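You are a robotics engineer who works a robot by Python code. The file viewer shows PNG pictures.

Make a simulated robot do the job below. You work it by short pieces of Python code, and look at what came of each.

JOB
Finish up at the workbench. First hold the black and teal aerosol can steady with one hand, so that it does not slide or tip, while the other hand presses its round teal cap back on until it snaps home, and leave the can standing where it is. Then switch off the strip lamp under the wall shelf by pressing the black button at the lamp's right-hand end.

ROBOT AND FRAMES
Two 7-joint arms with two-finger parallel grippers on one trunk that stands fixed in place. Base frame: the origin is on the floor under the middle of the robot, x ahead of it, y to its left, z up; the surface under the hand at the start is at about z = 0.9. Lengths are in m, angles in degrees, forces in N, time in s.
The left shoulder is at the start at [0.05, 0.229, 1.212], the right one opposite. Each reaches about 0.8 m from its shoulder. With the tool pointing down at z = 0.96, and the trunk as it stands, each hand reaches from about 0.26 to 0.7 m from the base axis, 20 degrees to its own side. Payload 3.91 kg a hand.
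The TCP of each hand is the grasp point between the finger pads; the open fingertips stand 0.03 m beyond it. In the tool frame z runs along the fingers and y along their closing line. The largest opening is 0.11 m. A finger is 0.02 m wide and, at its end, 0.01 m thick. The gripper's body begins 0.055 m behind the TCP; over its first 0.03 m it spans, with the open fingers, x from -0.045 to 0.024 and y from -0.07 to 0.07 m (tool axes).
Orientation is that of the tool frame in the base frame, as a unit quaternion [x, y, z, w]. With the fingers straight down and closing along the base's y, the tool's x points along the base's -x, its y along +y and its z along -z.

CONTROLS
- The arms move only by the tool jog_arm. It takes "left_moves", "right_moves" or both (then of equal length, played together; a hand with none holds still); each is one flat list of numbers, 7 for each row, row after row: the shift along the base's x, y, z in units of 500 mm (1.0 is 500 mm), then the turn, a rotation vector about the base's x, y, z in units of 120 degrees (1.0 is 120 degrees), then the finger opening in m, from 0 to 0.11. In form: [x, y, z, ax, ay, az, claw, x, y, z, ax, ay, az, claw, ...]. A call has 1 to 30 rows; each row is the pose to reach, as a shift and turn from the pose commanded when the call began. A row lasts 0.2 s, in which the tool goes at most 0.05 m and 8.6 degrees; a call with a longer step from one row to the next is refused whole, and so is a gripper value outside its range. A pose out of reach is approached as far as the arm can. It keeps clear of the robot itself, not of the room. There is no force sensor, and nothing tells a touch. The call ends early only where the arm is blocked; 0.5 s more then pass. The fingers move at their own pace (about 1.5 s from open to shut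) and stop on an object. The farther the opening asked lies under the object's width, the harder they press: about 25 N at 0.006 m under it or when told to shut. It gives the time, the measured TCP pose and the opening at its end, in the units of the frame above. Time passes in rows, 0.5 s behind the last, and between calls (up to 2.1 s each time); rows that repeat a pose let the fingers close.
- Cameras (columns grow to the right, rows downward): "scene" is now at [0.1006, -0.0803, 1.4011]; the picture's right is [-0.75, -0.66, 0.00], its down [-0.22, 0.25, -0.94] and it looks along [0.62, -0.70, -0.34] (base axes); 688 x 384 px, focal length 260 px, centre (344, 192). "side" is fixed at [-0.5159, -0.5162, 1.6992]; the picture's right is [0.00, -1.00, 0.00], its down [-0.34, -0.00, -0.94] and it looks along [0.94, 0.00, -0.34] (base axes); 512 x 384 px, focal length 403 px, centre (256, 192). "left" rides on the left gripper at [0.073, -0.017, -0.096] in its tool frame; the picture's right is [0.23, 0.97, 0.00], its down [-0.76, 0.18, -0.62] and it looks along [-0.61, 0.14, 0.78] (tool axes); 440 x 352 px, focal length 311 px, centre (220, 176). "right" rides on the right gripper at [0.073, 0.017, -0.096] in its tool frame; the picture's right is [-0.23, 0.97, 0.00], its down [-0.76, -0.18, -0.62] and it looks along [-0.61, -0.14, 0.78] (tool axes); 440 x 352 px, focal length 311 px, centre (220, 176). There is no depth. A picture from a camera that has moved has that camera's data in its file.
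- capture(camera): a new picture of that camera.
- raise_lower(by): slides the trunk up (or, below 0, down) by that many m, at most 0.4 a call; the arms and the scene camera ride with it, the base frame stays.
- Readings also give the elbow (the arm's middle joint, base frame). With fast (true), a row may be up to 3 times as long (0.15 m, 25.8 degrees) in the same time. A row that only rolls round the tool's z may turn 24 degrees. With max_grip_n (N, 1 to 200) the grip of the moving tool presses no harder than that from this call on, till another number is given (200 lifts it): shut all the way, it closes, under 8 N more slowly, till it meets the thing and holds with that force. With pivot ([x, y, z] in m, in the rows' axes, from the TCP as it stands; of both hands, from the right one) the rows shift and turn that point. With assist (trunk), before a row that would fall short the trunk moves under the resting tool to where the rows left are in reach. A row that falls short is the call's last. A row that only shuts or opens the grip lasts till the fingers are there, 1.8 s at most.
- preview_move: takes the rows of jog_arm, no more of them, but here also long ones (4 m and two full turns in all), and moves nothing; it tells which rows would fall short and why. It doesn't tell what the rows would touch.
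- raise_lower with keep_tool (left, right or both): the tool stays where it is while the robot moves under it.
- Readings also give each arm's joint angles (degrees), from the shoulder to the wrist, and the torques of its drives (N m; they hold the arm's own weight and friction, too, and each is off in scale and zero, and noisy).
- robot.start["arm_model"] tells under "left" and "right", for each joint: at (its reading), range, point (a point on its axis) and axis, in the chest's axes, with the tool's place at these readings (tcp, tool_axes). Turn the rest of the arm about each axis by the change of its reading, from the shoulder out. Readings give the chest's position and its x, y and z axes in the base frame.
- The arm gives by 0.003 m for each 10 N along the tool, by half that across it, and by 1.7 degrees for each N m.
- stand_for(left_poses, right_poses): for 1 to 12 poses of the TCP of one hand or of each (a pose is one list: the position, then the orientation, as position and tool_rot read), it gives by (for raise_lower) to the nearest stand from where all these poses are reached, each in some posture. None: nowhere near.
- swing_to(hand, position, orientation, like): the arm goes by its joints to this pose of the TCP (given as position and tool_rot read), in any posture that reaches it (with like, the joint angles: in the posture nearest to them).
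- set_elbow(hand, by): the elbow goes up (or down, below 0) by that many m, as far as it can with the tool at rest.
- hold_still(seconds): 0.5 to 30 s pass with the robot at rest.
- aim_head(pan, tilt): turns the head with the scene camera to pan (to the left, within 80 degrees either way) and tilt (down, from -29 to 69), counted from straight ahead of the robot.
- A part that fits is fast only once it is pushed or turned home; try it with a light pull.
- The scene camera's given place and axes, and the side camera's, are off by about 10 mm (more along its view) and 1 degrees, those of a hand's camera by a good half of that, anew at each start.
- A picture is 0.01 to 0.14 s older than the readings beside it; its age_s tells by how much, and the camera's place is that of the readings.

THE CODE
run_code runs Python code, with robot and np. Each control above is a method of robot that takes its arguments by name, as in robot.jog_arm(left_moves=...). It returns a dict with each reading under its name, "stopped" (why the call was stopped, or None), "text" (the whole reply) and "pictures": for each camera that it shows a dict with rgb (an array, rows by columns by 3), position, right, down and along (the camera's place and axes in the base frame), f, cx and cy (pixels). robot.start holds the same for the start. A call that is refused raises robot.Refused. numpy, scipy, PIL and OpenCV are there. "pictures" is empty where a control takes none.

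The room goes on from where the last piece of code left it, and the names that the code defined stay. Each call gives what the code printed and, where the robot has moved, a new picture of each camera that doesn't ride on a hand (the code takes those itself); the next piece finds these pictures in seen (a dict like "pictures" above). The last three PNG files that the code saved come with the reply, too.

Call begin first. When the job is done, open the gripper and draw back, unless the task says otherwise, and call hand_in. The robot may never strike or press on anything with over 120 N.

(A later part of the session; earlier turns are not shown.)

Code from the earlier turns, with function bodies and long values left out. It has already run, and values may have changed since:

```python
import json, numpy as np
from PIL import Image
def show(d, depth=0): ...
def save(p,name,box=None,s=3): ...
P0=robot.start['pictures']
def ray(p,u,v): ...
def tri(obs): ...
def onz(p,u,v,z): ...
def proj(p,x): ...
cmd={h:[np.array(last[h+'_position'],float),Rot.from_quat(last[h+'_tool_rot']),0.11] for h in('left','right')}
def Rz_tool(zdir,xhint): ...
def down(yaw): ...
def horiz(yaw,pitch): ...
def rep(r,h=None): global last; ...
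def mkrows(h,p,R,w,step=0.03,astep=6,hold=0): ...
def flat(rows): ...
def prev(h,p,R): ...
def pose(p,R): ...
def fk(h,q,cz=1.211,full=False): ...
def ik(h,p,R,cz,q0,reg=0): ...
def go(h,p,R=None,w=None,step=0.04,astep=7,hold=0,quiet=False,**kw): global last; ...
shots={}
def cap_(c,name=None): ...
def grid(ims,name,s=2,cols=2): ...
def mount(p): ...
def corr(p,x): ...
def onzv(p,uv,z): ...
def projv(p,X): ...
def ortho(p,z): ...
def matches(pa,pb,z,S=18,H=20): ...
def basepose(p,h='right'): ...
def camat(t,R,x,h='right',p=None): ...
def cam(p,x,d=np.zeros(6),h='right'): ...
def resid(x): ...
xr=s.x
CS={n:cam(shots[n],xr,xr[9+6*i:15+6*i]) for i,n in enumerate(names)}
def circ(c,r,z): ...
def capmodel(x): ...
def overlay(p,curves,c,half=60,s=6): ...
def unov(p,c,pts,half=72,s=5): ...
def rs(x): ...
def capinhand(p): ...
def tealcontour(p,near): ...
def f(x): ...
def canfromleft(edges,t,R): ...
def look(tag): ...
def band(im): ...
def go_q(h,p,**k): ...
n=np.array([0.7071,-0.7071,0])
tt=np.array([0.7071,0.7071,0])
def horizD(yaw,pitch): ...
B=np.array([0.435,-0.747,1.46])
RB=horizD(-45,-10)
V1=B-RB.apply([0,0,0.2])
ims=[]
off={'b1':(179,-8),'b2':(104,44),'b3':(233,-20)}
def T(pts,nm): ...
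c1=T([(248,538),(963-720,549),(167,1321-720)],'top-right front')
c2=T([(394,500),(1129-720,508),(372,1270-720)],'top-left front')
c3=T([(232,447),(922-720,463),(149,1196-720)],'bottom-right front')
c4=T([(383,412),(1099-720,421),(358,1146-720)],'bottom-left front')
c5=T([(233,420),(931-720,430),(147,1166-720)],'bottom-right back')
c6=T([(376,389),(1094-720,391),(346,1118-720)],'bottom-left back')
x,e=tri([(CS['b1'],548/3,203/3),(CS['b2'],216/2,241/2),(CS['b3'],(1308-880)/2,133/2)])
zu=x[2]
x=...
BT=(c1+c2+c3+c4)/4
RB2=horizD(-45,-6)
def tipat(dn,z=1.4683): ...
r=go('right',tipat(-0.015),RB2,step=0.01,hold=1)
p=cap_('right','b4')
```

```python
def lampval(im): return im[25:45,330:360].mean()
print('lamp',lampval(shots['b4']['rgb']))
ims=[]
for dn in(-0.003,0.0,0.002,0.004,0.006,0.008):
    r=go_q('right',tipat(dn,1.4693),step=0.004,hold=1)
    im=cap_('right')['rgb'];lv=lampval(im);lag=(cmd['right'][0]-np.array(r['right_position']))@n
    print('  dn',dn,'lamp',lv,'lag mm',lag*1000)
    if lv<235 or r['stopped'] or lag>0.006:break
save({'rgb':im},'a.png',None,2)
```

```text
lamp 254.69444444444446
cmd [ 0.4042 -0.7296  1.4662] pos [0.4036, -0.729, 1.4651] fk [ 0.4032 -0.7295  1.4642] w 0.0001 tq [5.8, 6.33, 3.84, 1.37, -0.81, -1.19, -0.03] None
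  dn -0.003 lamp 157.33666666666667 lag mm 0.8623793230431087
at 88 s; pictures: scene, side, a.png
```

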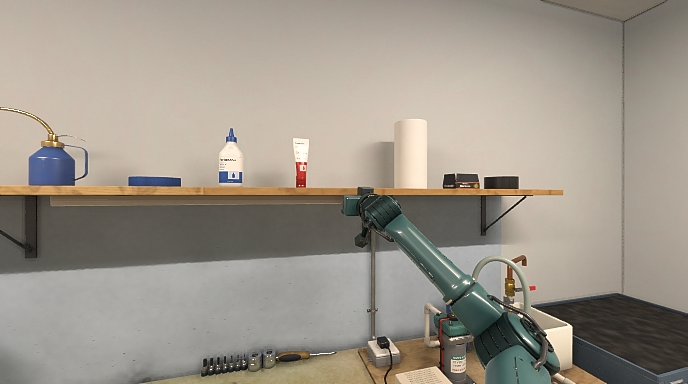

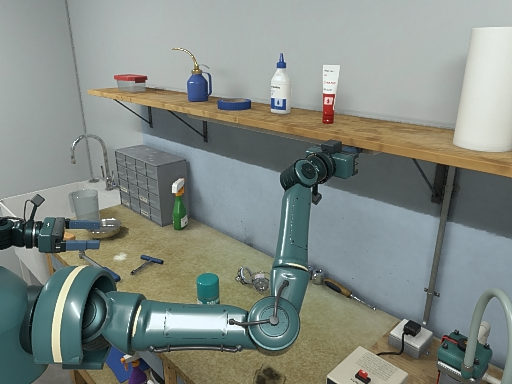

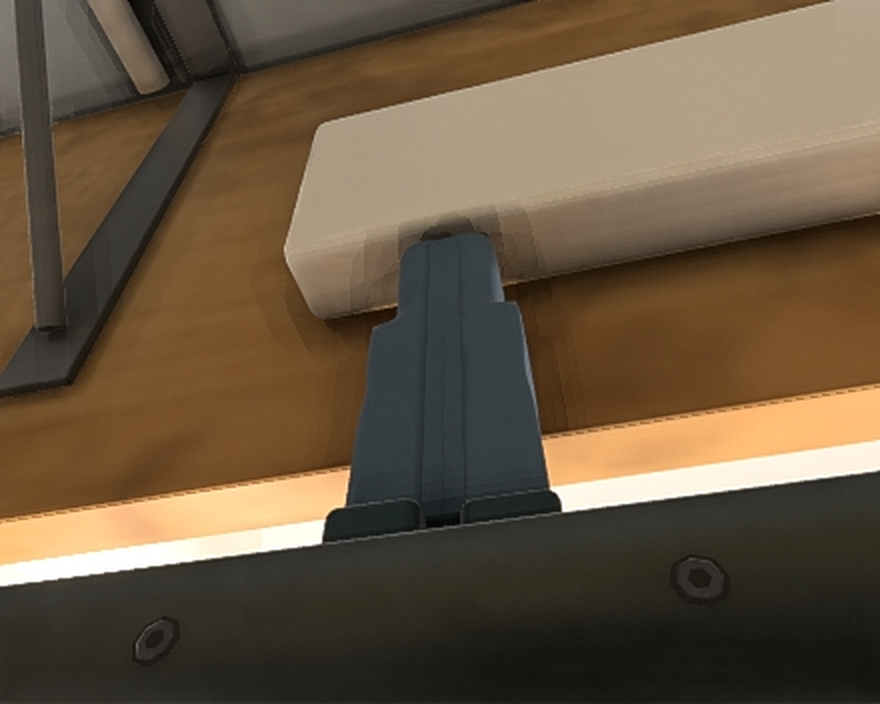

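```python
r=go_q('right',tipat(-0.03,1.4683),step=0.008)
a=cap_('right')['rgb']
r=go_q('right',tipat(-0.12,1.45),step=0.02)
r=go_q('right',tipat(-0.18,1.43),w=0.11,step=0.02,hold=5)
r=robot.aim_head(pan=-48.4,tilt=19.8)
r=robot.hold_still(seconds=3);rep(r)
b=cap_('right')['rgb'];c=cap_('left','lend')['rgb']
grid([a,b],'a.png',2)
pd=cap_('side');grid([P0['side']['rgb'],pd['rgb']],'b.png',1.8)
save({'rgb':c},'c.png',None,2)
```

```text
cmd [ 0.3851 -0.7106  1.4652] pos [0.3831, -0.7113, 1.4624] fk [ 0.3826 -0.7094  1.4638] w 0.0001 tq [5.62, 6.31, 3.78, 1.75, -0.67, -1.12, -0.02] None
cmd [ 0.3214 -0.6469  1.4469] pos [0.321, -0.6466, 1.444] fk [ 0.3206 -0.6472  1.4437] w 0.0001 tq [1.99, 6.36, 3.09, 0.51, -0.63, -1.2, -0.11] None
cmd [ 0.279  -0.6045  1.4269] pos [0.2778, -0.6037, 1.4248] fk [ 0.2776 -0.6047  1.426 ] w 0.11 tq [0.02, 6.1, 2.98, 0.57, -0.71, -1.16, -0.03] None
t 96.6 stopped None
left pos [0.3991, -0.0801, 1.2505] rot [0.627, -0.438, 0.527, 0.369] w 0.1097 
   q [108.7, 34.5, -105.0, 125.5, 4.6, -17.8, -80.9] tq [10.85, 0.16, 6.8, -0.04, -0.27, -0.24, -0.03] elb [0.3023, 0.3897, 1.3387]
right pos [0.2779, -0.6037, 1.4248] rot [0.257, 0.617, -0.284, 0.687] w 0.11 
   q [-42.4, 62.2, 96.0, 129.4, -145.4, 68.8, -142.4] tq [0.71, 5.74, 2.83, 0.06, -0.73, -1.1, -0.07] elb [-0.0365, -0.5146, 1.1673]
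at 97 s; pictures: scene, side, a.png, b.png, c.png
```

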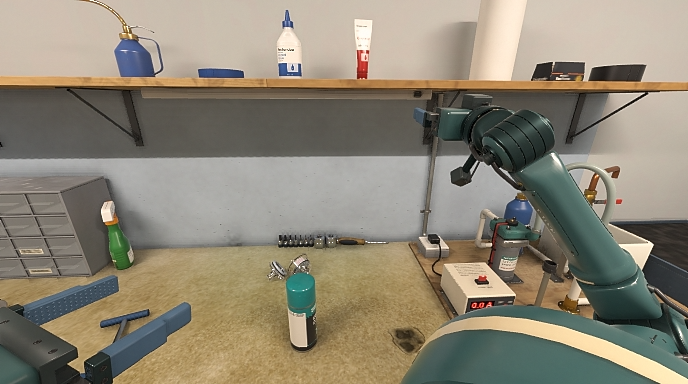

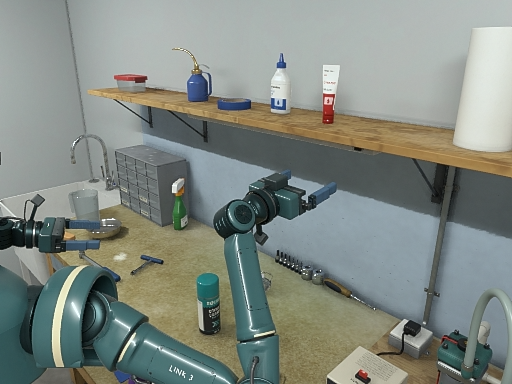

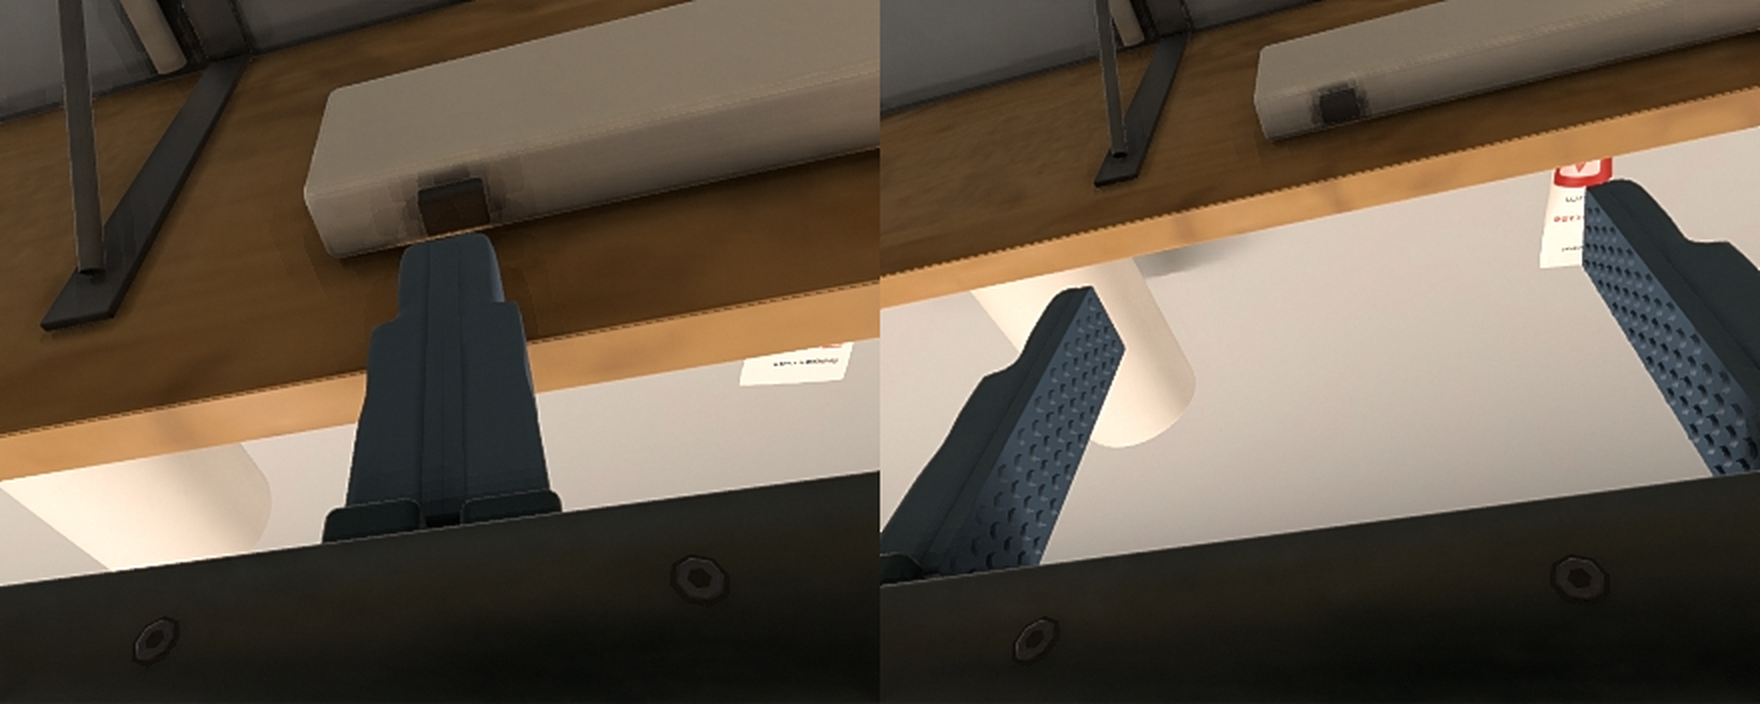

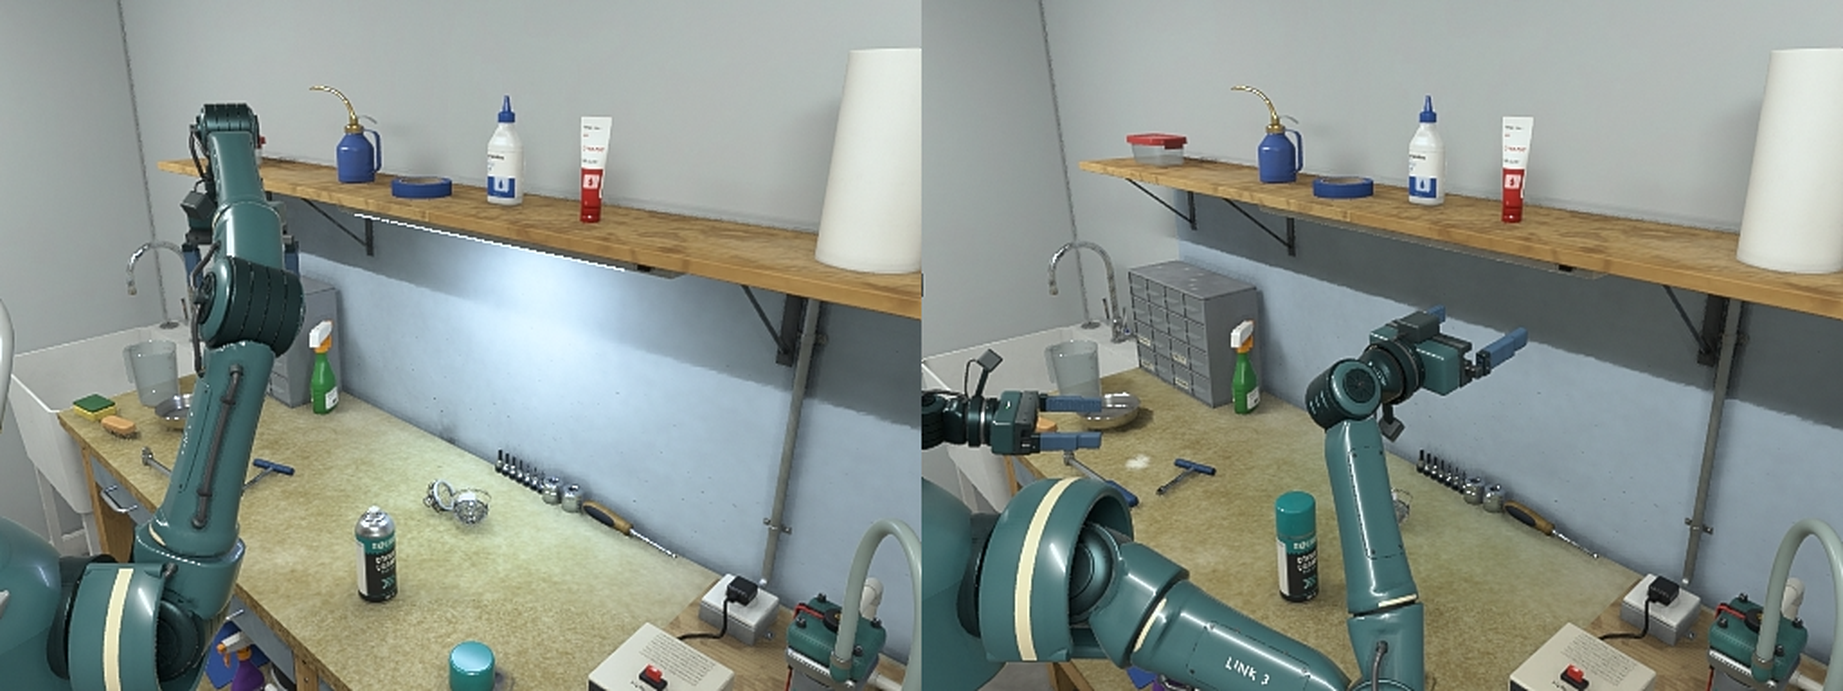

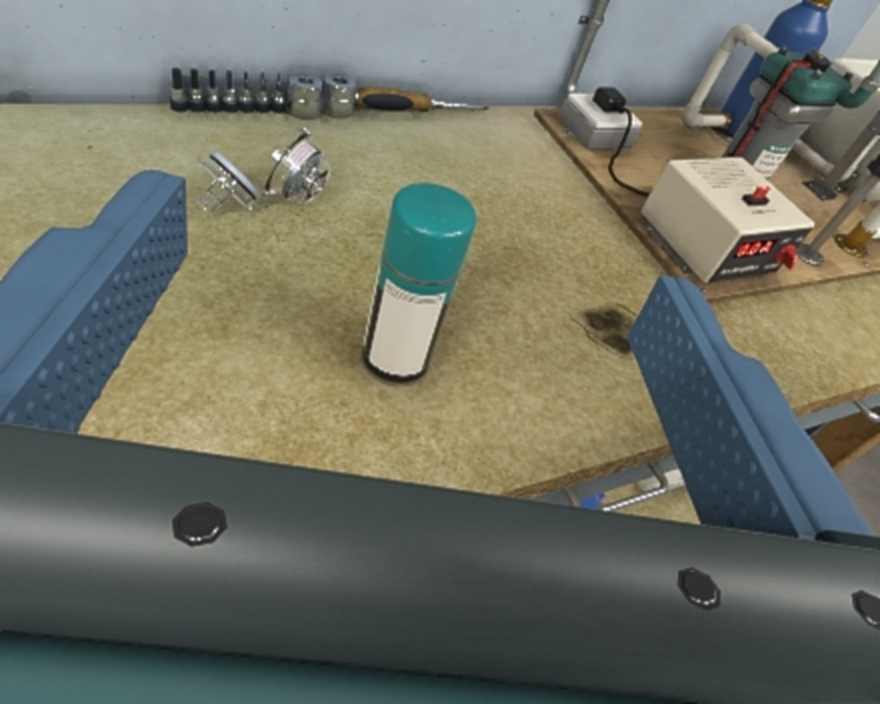

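Request:
hand_in()

```text
Handed in.
```

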